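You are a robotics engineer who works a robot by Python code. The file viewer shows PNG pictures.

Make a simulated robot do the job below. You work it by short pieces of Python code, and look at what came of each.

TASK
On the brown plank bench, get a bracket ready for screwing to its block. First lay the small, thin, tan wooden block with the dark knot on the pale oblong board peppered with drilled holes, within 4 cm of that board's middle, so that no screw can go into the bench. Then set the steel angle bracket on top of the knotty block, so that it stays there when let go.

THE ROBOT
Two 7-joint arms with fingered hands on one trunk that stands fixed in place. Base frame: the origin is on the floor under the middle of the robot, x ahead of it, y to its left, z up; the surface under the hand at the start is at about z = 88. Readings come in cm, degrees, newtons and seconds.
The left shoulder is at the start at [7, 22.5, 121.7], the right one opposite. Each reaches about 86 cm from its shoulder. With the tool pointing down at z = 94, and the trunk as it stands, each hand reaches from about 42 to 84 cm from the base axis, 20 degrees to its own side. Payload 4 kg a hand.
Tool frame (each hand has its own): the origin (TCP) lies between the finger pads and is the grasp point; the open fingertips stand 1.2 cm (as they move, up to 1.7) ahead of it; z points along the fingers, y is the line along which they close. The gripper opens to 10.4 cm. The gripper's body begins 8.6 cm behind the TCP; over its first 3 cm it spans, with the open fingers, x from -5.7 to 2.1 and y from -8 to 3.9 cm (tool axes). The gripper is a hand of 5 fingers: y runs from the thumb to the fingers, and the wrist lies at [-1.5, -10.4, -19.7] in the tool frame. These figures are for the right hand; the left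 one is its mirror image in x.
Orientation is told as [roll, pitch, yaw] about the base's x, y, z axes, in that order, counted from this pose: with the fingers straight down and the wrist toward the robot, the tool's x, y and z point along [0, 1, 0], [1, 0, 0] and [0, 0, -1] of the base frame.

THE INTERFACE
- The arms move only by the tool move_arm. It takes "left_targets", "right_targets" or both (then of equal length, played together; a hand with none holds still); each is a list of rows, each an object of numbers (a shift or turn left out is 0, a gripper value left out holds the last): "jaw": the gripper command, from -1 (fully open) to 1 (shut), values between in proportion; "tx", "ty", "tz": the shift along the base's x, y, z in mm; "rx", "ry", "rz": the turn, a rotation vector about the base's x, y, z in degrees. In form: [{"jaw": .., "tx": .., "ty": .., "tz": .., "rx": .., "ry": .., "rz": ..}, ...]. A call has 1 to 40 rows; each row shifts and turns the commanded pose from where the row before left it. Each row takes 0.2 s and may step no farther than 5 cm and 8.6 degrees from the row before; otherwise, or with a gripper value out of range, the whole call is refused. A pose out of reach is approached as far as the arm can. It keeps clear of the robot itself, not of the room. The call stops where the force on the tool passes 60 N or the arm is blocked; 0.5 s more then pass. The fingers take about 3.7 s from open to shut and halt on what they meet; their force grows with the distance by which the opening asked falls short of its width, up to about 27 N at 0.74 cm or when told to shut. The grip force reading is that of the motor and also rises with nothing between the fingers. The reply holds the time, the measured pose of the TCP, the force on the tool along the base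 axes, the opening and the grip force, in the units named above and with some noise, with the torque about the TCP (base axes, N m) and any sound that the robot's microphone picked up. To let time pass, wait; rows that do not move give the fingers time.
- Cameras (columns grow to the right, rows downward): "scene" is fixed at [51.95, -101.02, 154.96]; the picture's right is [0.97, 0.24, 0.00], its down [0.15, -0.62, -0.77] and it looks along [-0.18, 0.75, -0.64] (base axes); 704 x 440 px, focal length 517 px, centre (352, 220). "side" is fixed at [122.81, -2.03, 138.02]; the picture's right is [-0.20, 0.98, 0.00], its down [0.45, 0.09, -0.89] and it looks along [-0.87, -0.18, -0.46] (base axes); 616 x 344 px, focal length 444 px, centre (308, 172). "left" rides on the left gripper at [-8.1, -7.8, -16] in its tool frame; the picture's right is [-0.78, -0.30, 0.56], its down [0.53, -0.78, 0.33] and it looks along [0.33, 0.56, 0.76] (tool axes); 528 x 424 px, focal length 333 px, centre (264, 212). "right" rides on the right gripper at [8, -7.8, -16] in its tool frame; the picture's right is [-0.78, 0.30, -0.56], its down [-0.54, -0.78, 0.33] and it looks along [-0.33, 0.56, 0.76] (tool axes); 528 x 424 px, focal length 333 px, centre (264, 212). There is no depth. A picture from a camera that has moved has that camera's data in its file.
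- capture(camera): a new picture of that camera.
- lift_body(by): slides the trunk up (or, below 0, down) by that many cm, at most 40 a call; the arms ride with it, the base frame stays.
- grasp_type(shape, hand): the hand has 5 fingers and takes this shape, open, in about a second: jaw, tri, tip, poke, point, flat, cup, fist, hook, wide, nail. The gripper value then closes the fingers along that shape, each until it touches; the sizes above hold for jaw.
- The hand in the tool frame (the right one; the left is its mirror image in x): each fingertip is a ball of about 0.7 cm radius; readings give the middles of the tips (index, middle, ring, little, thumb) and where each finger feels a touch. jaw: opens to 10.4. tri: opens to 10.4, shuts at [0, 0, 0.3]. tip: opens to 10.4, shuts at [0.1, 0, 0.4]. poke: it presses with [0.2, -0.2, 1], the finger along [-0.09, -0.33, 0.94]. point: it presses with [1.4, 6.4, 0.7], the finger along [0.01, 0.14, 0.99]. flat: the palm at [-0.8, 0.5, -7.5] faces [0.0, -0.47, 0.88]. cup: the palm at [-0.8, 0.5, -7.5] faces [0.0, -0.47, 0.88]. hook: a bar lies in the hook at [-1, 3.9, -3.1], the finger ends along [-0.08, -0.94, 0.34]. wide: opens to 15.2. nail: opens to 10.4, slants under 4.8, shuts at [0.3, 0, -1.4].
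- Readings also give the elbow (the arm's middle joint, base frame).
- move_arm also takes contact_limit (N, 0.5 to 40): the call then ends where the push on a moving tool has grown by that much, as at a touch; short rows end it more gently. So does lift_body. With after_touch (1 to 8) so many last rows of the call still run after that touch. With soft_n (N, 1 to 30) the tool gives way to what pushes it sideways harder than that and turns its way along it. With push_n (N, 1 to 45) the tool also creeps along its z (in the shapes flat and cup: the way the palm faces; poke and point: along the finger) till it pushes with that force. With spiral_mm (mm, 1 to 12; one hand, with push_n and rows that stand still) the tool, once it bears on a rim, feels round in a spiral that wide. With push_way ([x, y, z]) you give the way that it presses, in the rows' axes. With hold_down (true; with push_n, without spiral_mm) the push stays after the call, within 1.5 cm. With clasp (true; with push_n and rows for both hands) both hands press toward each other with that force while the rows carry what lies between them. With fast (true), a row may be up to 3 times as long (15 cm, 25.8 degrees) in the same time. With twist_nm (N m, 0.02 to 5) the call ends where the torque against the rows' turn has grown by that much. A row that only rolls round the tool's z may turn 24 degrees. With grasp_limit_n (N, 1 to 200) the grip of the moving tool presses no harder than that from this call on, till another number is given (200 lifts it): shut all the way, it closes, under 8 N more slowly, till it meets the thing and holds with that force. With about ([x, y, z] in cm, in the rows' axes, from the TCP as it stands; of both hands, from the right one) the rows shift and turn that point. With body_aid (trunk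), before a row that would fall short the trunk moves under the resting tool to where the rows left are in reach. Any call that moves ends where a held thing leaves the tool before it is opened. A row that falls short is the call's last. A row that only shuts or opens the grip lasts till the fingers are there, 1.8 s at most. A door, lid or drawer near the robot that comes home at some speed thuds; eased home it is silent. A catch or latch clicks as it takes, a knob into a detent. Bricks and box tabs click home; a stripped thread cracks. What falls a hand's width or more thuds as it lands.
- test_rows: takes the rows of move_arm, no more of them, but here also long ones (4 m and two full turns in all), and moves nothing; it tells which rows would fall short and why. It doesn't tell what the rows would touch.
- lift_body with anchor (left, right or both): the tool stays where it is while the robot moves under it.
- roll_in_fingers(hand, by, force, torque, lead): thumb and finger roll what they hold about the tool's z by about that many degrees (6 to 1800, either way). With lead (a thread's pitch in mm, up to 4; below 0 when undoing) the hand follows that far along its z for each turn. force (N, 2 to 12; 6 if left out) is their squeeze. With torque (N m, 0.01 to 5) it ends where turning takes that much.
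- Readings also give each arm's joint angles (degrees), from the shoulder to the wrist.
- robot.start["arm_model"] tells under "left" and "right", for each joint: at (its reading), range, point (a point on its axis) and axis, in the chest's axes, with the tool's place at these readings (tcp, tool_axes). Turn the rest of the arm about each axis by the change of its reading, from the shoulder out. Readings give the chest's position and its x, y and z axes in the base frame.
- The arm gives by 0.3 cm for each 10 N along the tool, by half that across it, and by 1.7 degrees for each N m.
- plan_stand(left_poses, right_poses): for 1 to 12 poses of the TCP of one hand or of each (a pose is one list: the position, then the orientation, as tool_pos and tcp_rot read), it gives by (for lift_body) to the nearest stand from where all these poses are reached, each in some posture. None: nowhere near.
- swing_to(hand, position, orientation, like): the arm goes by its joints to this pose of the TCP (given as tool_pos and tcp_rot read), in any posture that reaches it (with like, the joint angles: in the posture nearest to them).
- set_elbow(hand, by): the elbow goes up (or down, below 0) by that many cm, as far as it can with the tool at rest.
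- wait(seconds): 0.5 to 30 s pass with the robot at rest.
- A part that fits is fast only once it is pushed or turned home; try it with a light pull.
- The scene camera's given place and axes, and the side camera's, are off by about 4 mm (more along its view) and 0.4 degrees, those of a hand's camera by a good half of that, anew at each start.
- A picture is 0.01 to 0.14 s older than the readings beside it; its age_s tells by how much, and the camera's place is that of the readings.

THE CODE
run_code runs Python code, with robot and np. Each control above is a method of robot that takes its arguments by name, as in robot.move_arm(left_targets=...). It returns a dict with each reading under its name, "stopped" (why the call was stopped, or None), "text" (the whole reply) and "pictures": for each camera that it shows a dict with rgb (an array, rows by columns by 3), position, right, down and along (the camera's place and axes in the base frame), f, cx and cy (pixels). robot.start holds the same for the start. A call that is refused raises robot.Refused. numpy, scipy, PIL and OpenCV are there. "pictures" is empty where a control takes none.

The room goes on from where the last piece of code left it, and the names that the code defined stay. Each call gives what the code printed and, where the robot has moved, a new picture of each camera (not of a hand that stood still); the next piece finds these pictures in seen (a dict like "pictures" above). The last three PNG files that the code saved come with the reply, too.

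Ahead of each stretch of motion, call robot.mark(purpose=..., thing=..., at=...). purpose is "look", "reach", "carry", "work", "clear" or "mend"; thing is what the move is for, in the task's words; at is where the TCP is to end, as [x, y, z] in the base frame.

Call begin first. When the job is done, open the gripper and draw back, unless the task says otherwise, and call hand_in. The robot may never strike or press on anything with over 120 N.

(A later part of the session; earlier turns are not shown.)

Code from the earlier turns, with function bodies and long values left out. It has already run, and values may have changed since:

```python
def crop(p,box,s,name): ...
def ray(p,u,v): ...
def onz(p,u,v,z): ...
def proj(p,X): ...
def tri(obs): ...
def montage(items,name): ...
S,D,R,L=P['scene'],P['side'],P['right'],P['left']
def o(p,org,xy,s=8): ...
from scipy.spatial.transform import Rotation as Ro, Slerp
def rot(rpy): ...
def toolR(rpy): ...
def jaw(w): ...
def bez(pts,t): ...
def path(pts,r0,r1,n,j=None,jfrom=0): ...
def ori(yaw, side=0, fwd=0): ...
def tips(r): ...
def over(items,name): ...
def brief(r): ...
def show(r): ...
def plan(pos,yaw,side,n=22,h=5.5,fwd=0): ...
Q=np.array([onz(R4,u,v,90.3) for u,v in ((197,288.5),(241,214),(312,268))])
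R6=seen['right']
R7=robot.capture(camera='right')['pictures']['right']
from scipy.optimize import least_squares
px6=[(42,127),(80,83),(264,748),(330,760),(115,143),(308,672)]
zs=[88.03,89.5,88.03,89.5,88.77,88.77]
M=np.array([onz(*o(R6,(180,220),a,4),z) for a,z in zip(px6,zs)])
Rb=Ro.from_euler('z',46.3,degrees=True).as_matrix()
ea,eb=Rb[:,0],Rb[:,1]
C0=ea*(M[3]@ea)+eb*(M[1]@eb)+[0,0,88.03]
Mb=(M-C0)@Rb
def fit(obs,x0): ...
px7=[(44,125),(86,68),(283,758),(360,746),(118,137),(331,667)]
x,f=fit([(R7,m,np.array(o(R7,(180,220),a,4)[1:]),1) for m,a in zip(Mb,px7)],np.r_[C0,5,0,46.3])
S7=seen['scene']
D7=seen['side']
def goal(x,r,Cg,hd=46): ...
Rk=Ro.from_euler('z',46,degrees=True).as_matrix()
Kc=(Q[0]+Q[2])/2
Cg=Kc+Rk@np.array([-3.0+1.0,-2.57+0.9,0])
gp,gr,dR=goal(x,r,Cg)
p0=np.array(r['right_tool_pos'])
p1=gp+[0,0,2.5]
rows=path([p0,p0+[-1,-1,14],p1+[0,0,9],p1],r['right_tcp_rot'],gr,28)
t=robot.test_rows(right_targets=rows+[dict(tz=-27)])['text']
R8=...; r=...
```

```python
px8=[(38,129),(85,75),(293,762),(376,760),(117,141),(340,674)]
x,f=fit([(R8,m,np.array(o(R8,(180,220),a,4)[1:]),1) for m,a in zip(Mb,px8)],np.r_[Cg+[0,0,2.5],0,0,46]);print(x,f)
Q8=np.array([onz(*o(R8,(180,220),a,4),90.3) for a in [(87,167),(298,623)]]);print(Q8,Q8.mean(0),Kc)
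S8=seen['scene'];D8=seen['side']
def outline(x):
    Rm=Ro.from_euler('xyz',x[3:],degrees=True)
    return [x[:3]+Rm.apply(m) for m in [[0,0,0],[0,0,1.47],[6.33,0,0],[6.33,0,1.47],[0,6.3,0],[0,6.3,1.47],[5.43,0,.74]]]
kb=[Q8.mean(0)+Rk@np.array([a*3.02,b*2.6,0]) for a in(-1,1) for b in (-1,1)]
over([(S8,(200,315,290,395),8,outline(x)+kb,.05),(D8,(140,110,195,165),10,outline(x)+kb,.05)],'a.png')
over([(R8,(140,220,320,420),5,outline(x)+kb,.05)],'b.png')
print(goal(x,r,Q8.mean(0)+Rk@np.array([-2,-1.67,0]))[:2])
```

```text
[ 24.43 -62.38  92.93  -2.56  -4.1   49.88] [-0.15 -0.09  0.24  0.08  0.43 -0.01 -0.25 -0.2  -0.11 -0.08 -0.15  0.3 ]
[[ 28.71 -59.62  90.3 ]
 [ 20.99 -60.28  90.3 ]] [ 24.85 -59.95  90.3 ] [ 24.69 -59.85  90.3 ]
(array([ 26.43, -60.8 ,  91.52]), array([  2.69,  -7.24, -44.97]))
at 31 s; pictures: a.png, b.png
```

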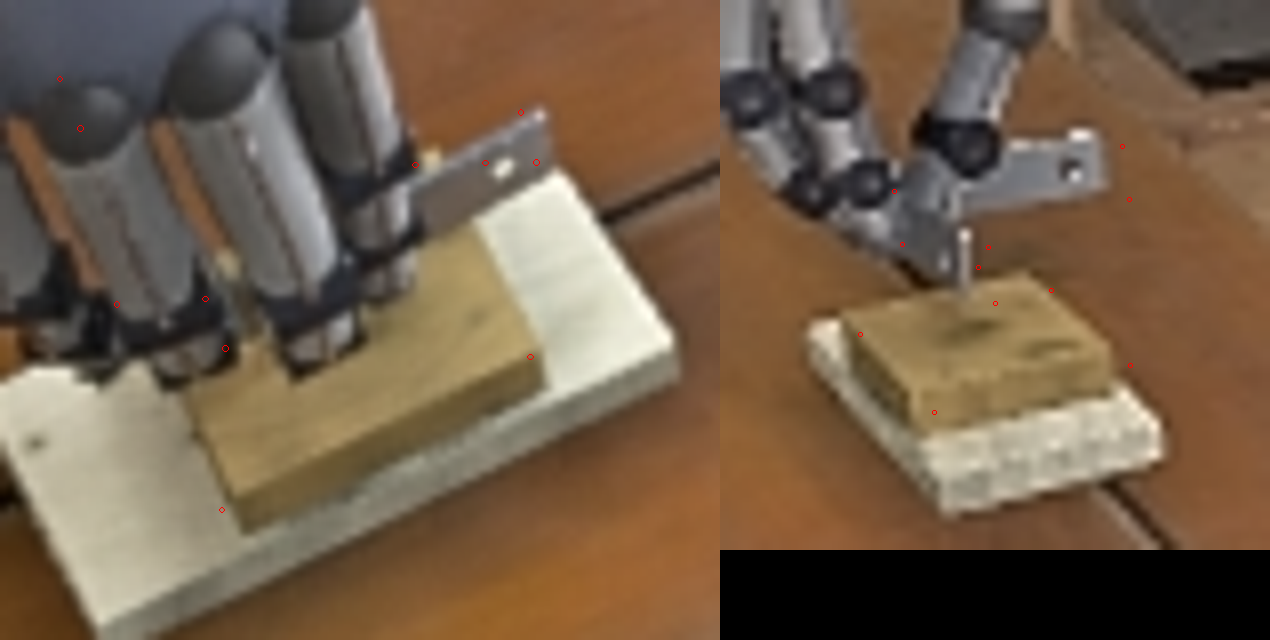

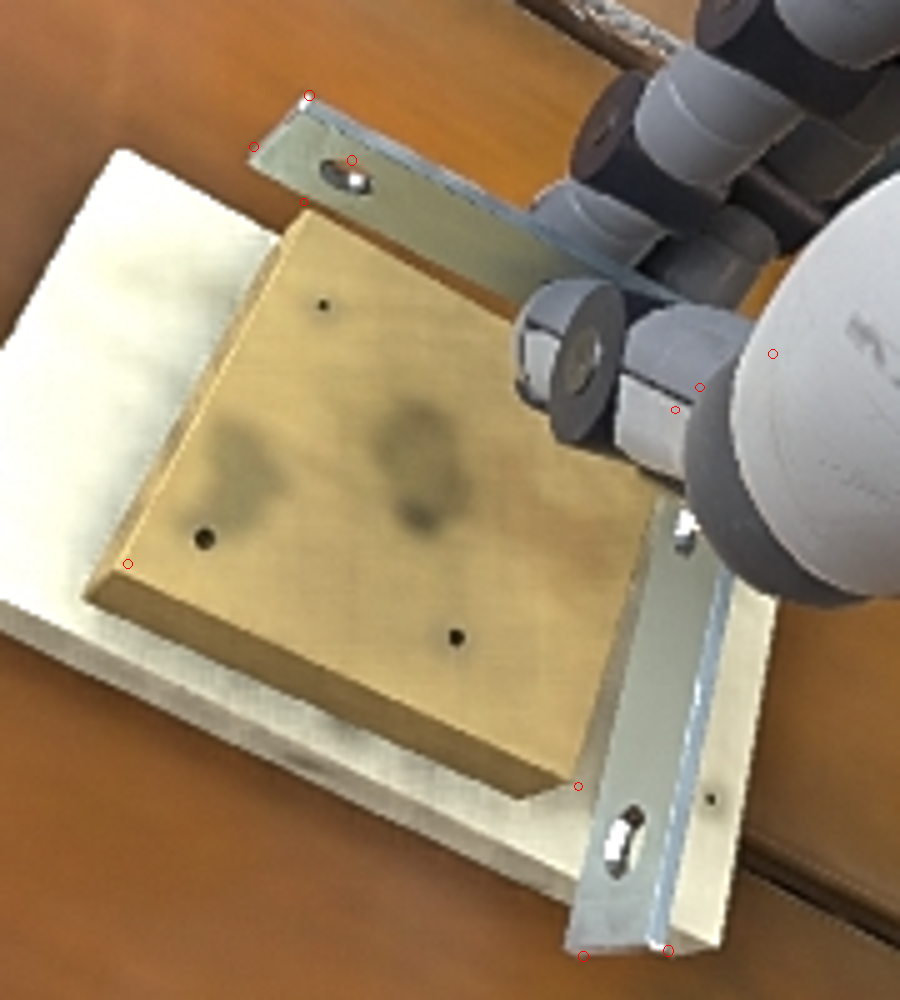

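```python
gp=np.array([26.37,-60.8,91.52]);gr=[3.1,-7.5,-44.6]
d=(gp-np.array(r['right_tool_pos']))*10;w=(rot(gr)*rot(r['right_tcp_rot']).inv()).as_rotvec(degrees=True)
d[:2]=(d[:2]+(gp-p1)[:2]*10)/2
rows=[dict(tx=d[0]/2,ty=d[1]/2,tz=-10,rx=w[0]/2,ry=w[1]/2,rz=w[2]/2)]*2+[dict(tz=-3)]+[dict(tz=-1.5)]*6
r=robot.move_arm(right_targets=[{k:float(v) for k,v in q.items()} for q in rows],contact_limit=2.5);show(r)
R9=robot.capture(camera='right')['pictures']['right'];S9=robot.capture(camera='scene')['pictures']['scene'];D9=robot.capture(camera='side')['pictures']['side']
montage([(R9,(150,210,320,420),3),(S9,(200,320,290,400),6),(D9,(140,115,195,165),8)],'a.png')
```

```text
time_s: 33.5
right_tool_pos: [26.47, -60.87, 91.74]
right_tcp_rot: [3.3, -7.8, -44.8]
right_ft_force: [-0.4, 0.1, 0.6]
right_torque: [0.01, -0.01, 0.04]
right_opening: 0.0
right_grip_force: 11.9
right_shape: jaw
right_fingertips: [[0.37, 0.51, 0.4], [-1.05, 0.61, 0.34], [-2.79, 0.02, 0.0], [-4.25, 0.22, -1.25], [0.01, -0.59, 0.37]]
right_touch: [[0.35, 0.02, 0.4], [-1.08, 0.0, 0.23], -, -, [0.07, -0.21, 0.41]]
right_joint angles: [65.4, 125.5, -104.7, 122.6, 21.2, -30.0, 92.3]
right_elbow: [-9.27, -50.81, 128.36]
right joints allow a turn about the tool's z of: [120.0, -360.0]
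stopped in row 6 (right hand): the force on the tool changed by as much as was asked; the commanded pose now lies on the row's line, as far along as the tool got
at 33 s; pictures: scene, right, side, a.png
```

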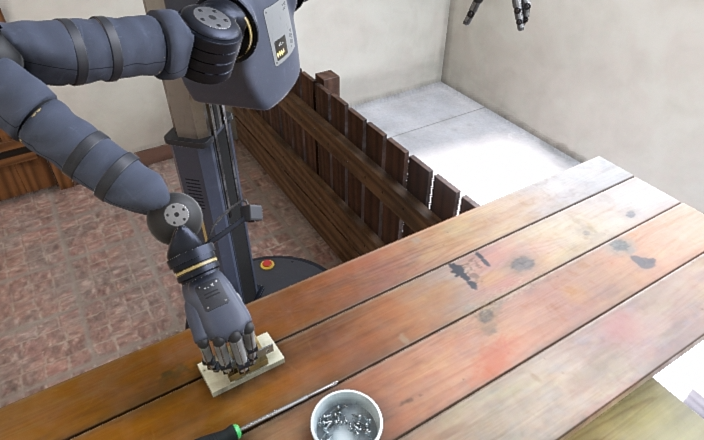

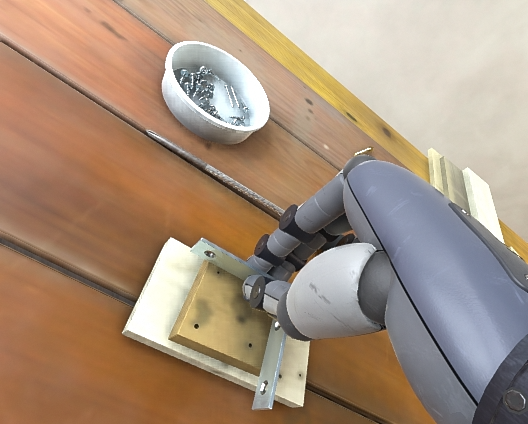

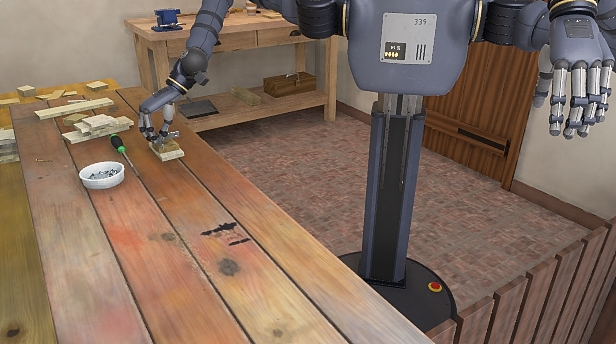

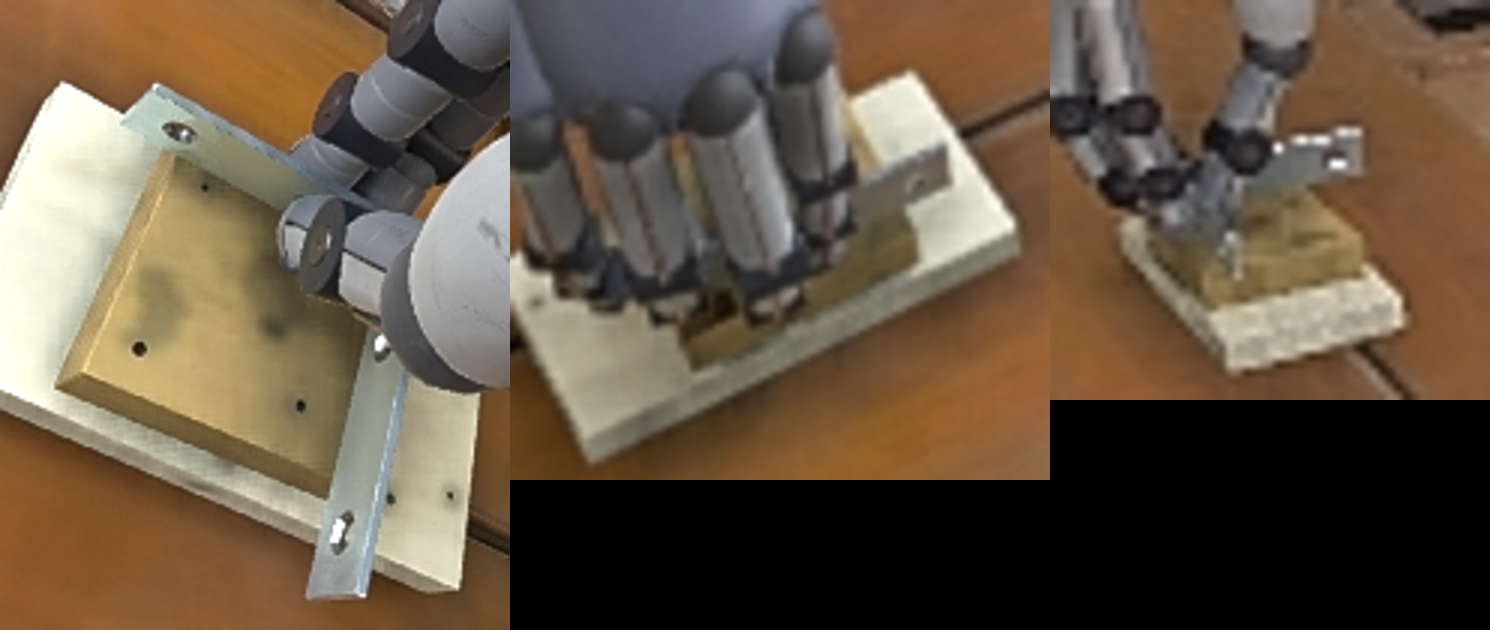

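```python
px9=[(121,123),(156,83),(306,598),(368,597),(180,132),(342,533)]
x,f=fit([(R9,m,np.array(o(R9,(150,210),a,3)[1:]),1) for m,a in zip(Mb,px9)],np.r_[Cg,0,0,46]);print(x,f)
A=onz(*o(R9,(150,210),(82,375),3),90.3);K9=A-Rk@np.array([3.02,2.57,0]);print(A,K9)
Rm=Ro.from_euler('xyz',x[3:],degrees=True)
for m in ([0,0,0],[6.3,0,0],[0,6.3,0],[1.65,1.65,.75]): print(m,(x[:3]+Rm.apply(m)-K9)@Rk)
print((tips(r)-K9)@Rk)
```

```text
[ 24.72 -62.49  90.71  -0.84  -0.46  45.67] [-0.15 -0.14  0.29  0.01  0.49  0.01 -0.28 -0.14 -0.19  0.06 -0.16  0.2 ]
[ 25.09 -55.73  90.3 ] [ 24.84 -59.69  90.3 ]
[0, 0, 0] [-2.1  -1.86  0.41]
[6.3, 0, 0] [ 4.2  -1.9   0.46]
[0, 6.3, 0] [-2.07  4.44  0.31]
[1.65, 1.65, 0.75] [-0.45 -0.21  1.15]
[[ 0.67 -2.56  1.13]
 [-0.76 -2.64  1.13]
 [-2.5  -2.    1.28]
 [-4.03 -2.02  2.46]
 [ 0.32 -1.46  0.99]]
at 33 s; pictures: none, as the robot has not moved
```

```python
p0=np.array(r['right_tool_pos']);p1=np.array([28,-52,107.])
robot.mark(purpose='clear',thing='steel angle bracket',at=p1.tolist())
r=robot.move_arm(right_targets=[dict(jaw=jaw(2.6))]);show(r)
if r['right_opening']>2 and not r.get('right_touch'):
    rows=path([p0,p0+[0,0,9],p0+[0,0,13],p1],r['right_tcp_rot'],[0,0,-40],10)
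    t=robot.test_rows(right_targets=rows)['text'];print(t)
    if t.startswith('every'):
        r=robot.move_arm(right_targets=rows);show(r)
Sa=robot.capture(camera='scene')['pictures']['scene'];Da=robot.capture(camera='side')['pictures']['side']
montage([(Sa,(190,320,295,405),8),(Da,(135,125,200,175),8)],'a.png')
```

```text
time_s: 35.0
right_tool_pos: [26.4, -60.9, 91.93]
right_tcp_rot: [3.3, -7.8, -44.8]
right_ft_force: [0.9, -1.3, 5.5]
right_mean force: [0.39, -0.53, 2.49]
right_torque: [0.07, 0.12, 0.01]
right_opening: 3.39
right_grip_force: 0.0
right_shape: jaw
right_fingertips: [[0.56, 1.96, 0.36], [-1.1, 2.0, 0.24], [-2.76, 2.18, 0.1], [-4.33, 2.34, -1.22], [-0.03, -2.67, 0.19]]
right_touch: [-, -, -, -, [0.38, -2.87, 1.04]]
right_joint angles: [65.1, 125.5, -104.2, 122.6, 21.7, -29.9, 92.1]
right_elbow: [-9.26, -50.44, 128.67]
right joints allow a turn about the tool's z of: [120.0, -360.0]
at 35 s; pictures: scene, right, side, a.png
```

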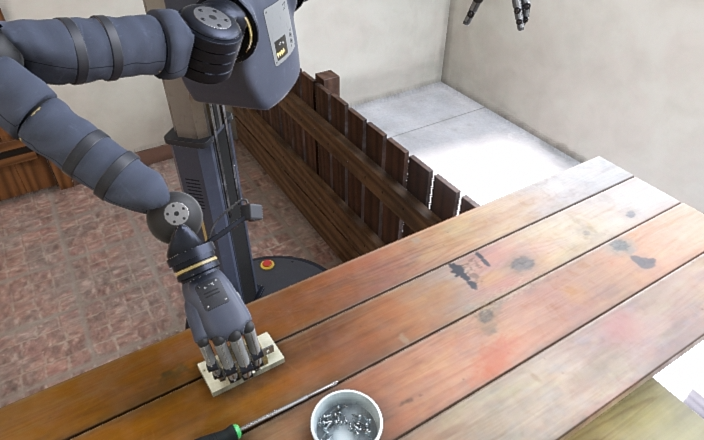

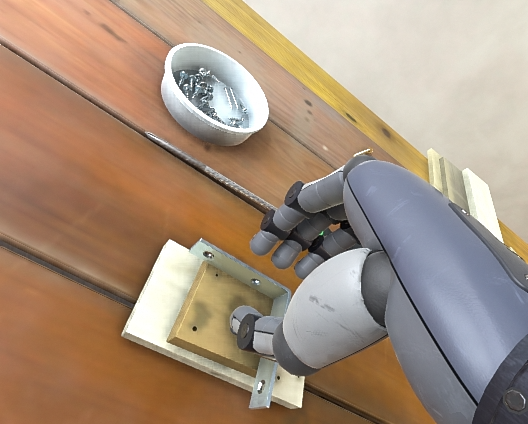

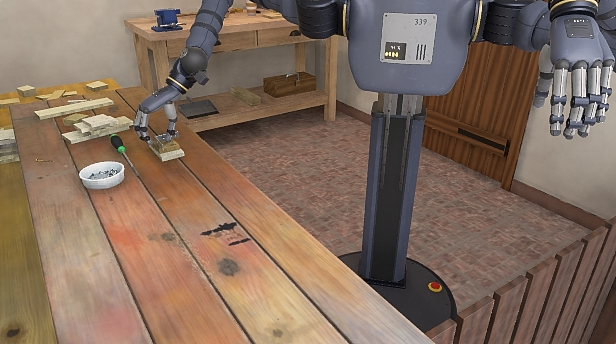

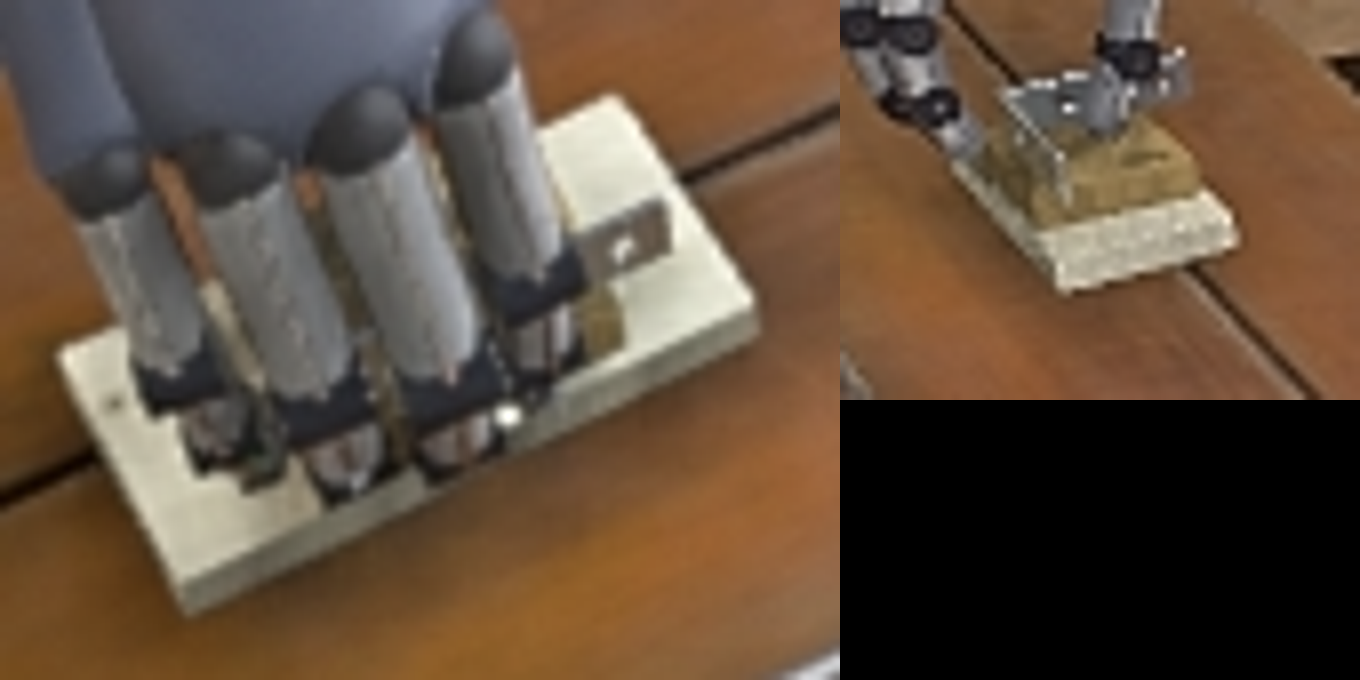

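```python
rows=path([p0,p0+[0,0,9],p0+[0,0,13],p1],r['right_tcp_rot'],[0,0,-40],10)
t=robot.test_rows(right_targets=rows)['text'];print(t)
if t.startswith('every'):
    r=robot.move_arm(right_targets=rows);show(r)
Sa=robot.capture(camera='scene')['pictures']['scene'];Da=robot.capture(camera='side')['pictures']['side']
montage([(Sa,(190,320,295,405),8),(Da,(135,125,200,175),8)],'a.png')
```

```text
every row is in reach
right fingertips at the last pose, as now bent (base frame): [[29.8, -52.8, 106.6], [28.7, -54.1, 106.7], [27.7, -55.5, 107.0], [26.9, -56.8, 108.2], [26.0, -50.4, 106.7]]
time_s: 37.9
right_tool_pos: [27.9, -51.89, 107.14]
right_tcp_rot: [-0.2, -0.2, -39.5]
right_ft_force: [0.6, 0.3, 0.3]
right_torque: [-0.06, -0.03, 0.02]
right_opening: 2.61
right_grip_force: 0.0
right_shape: jaw
right_fingertips: [[0.56, 1.96, 0.36], [-1.1, 2.0, 0.24], [-2.76, 2.18, 0.1], [-4.33, 2.34, -1.22], [-0.01, -2.08, 0.33]]
right_joint angles: [38.0, 143.2, -59.7, 137.2, 73.8, -34.3, 67.3]
right_elbow: [-7.85, -43.75, 142.33]
right joints allow a turn about the tool's z of: [160.0, -10.0]
at 38 s; pictures: scene, right, side, a.png
```

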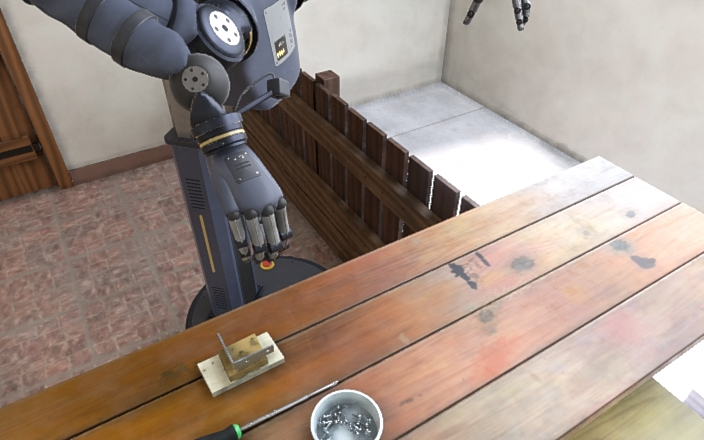

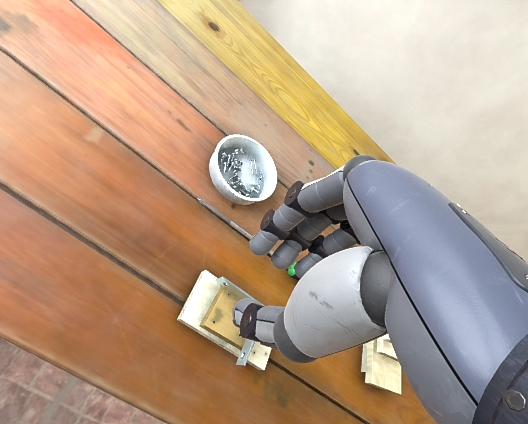

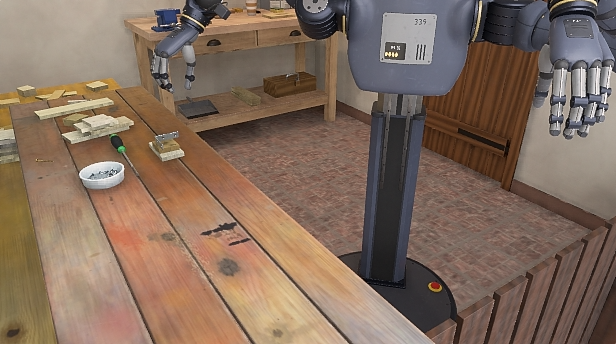

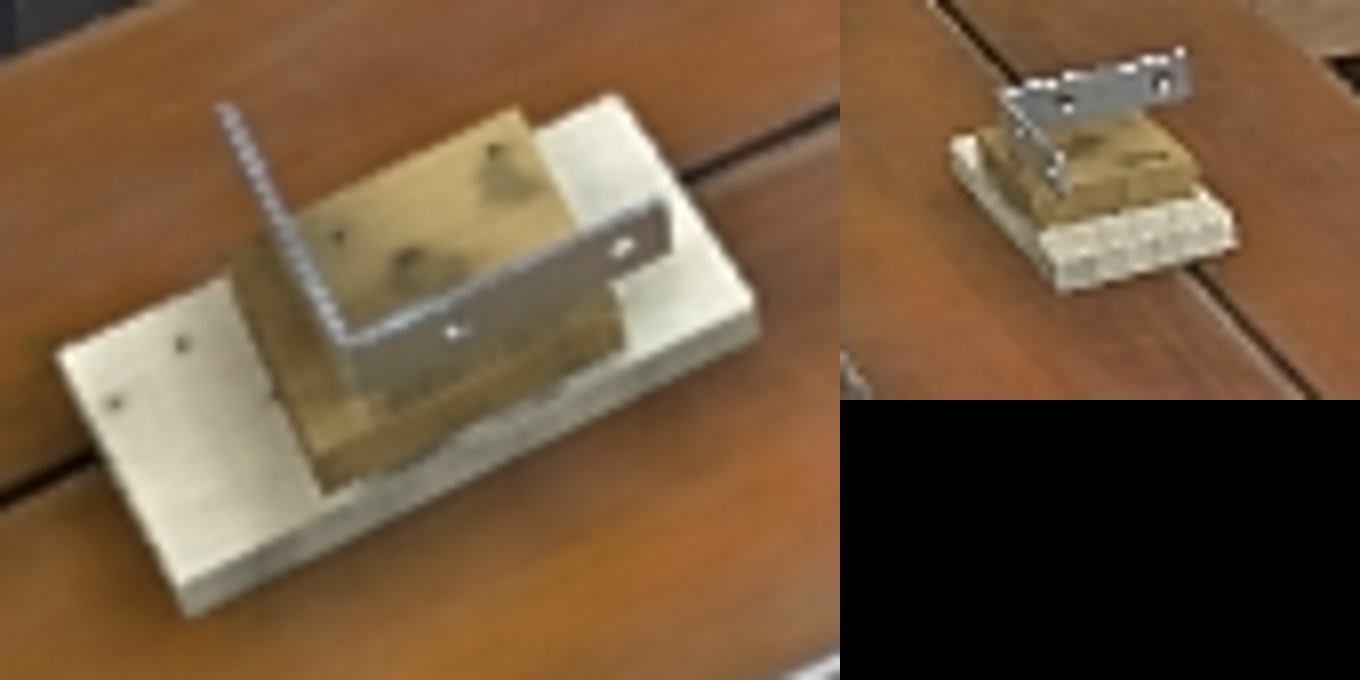

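Request:
hand_in()

```text
Handed in.
```

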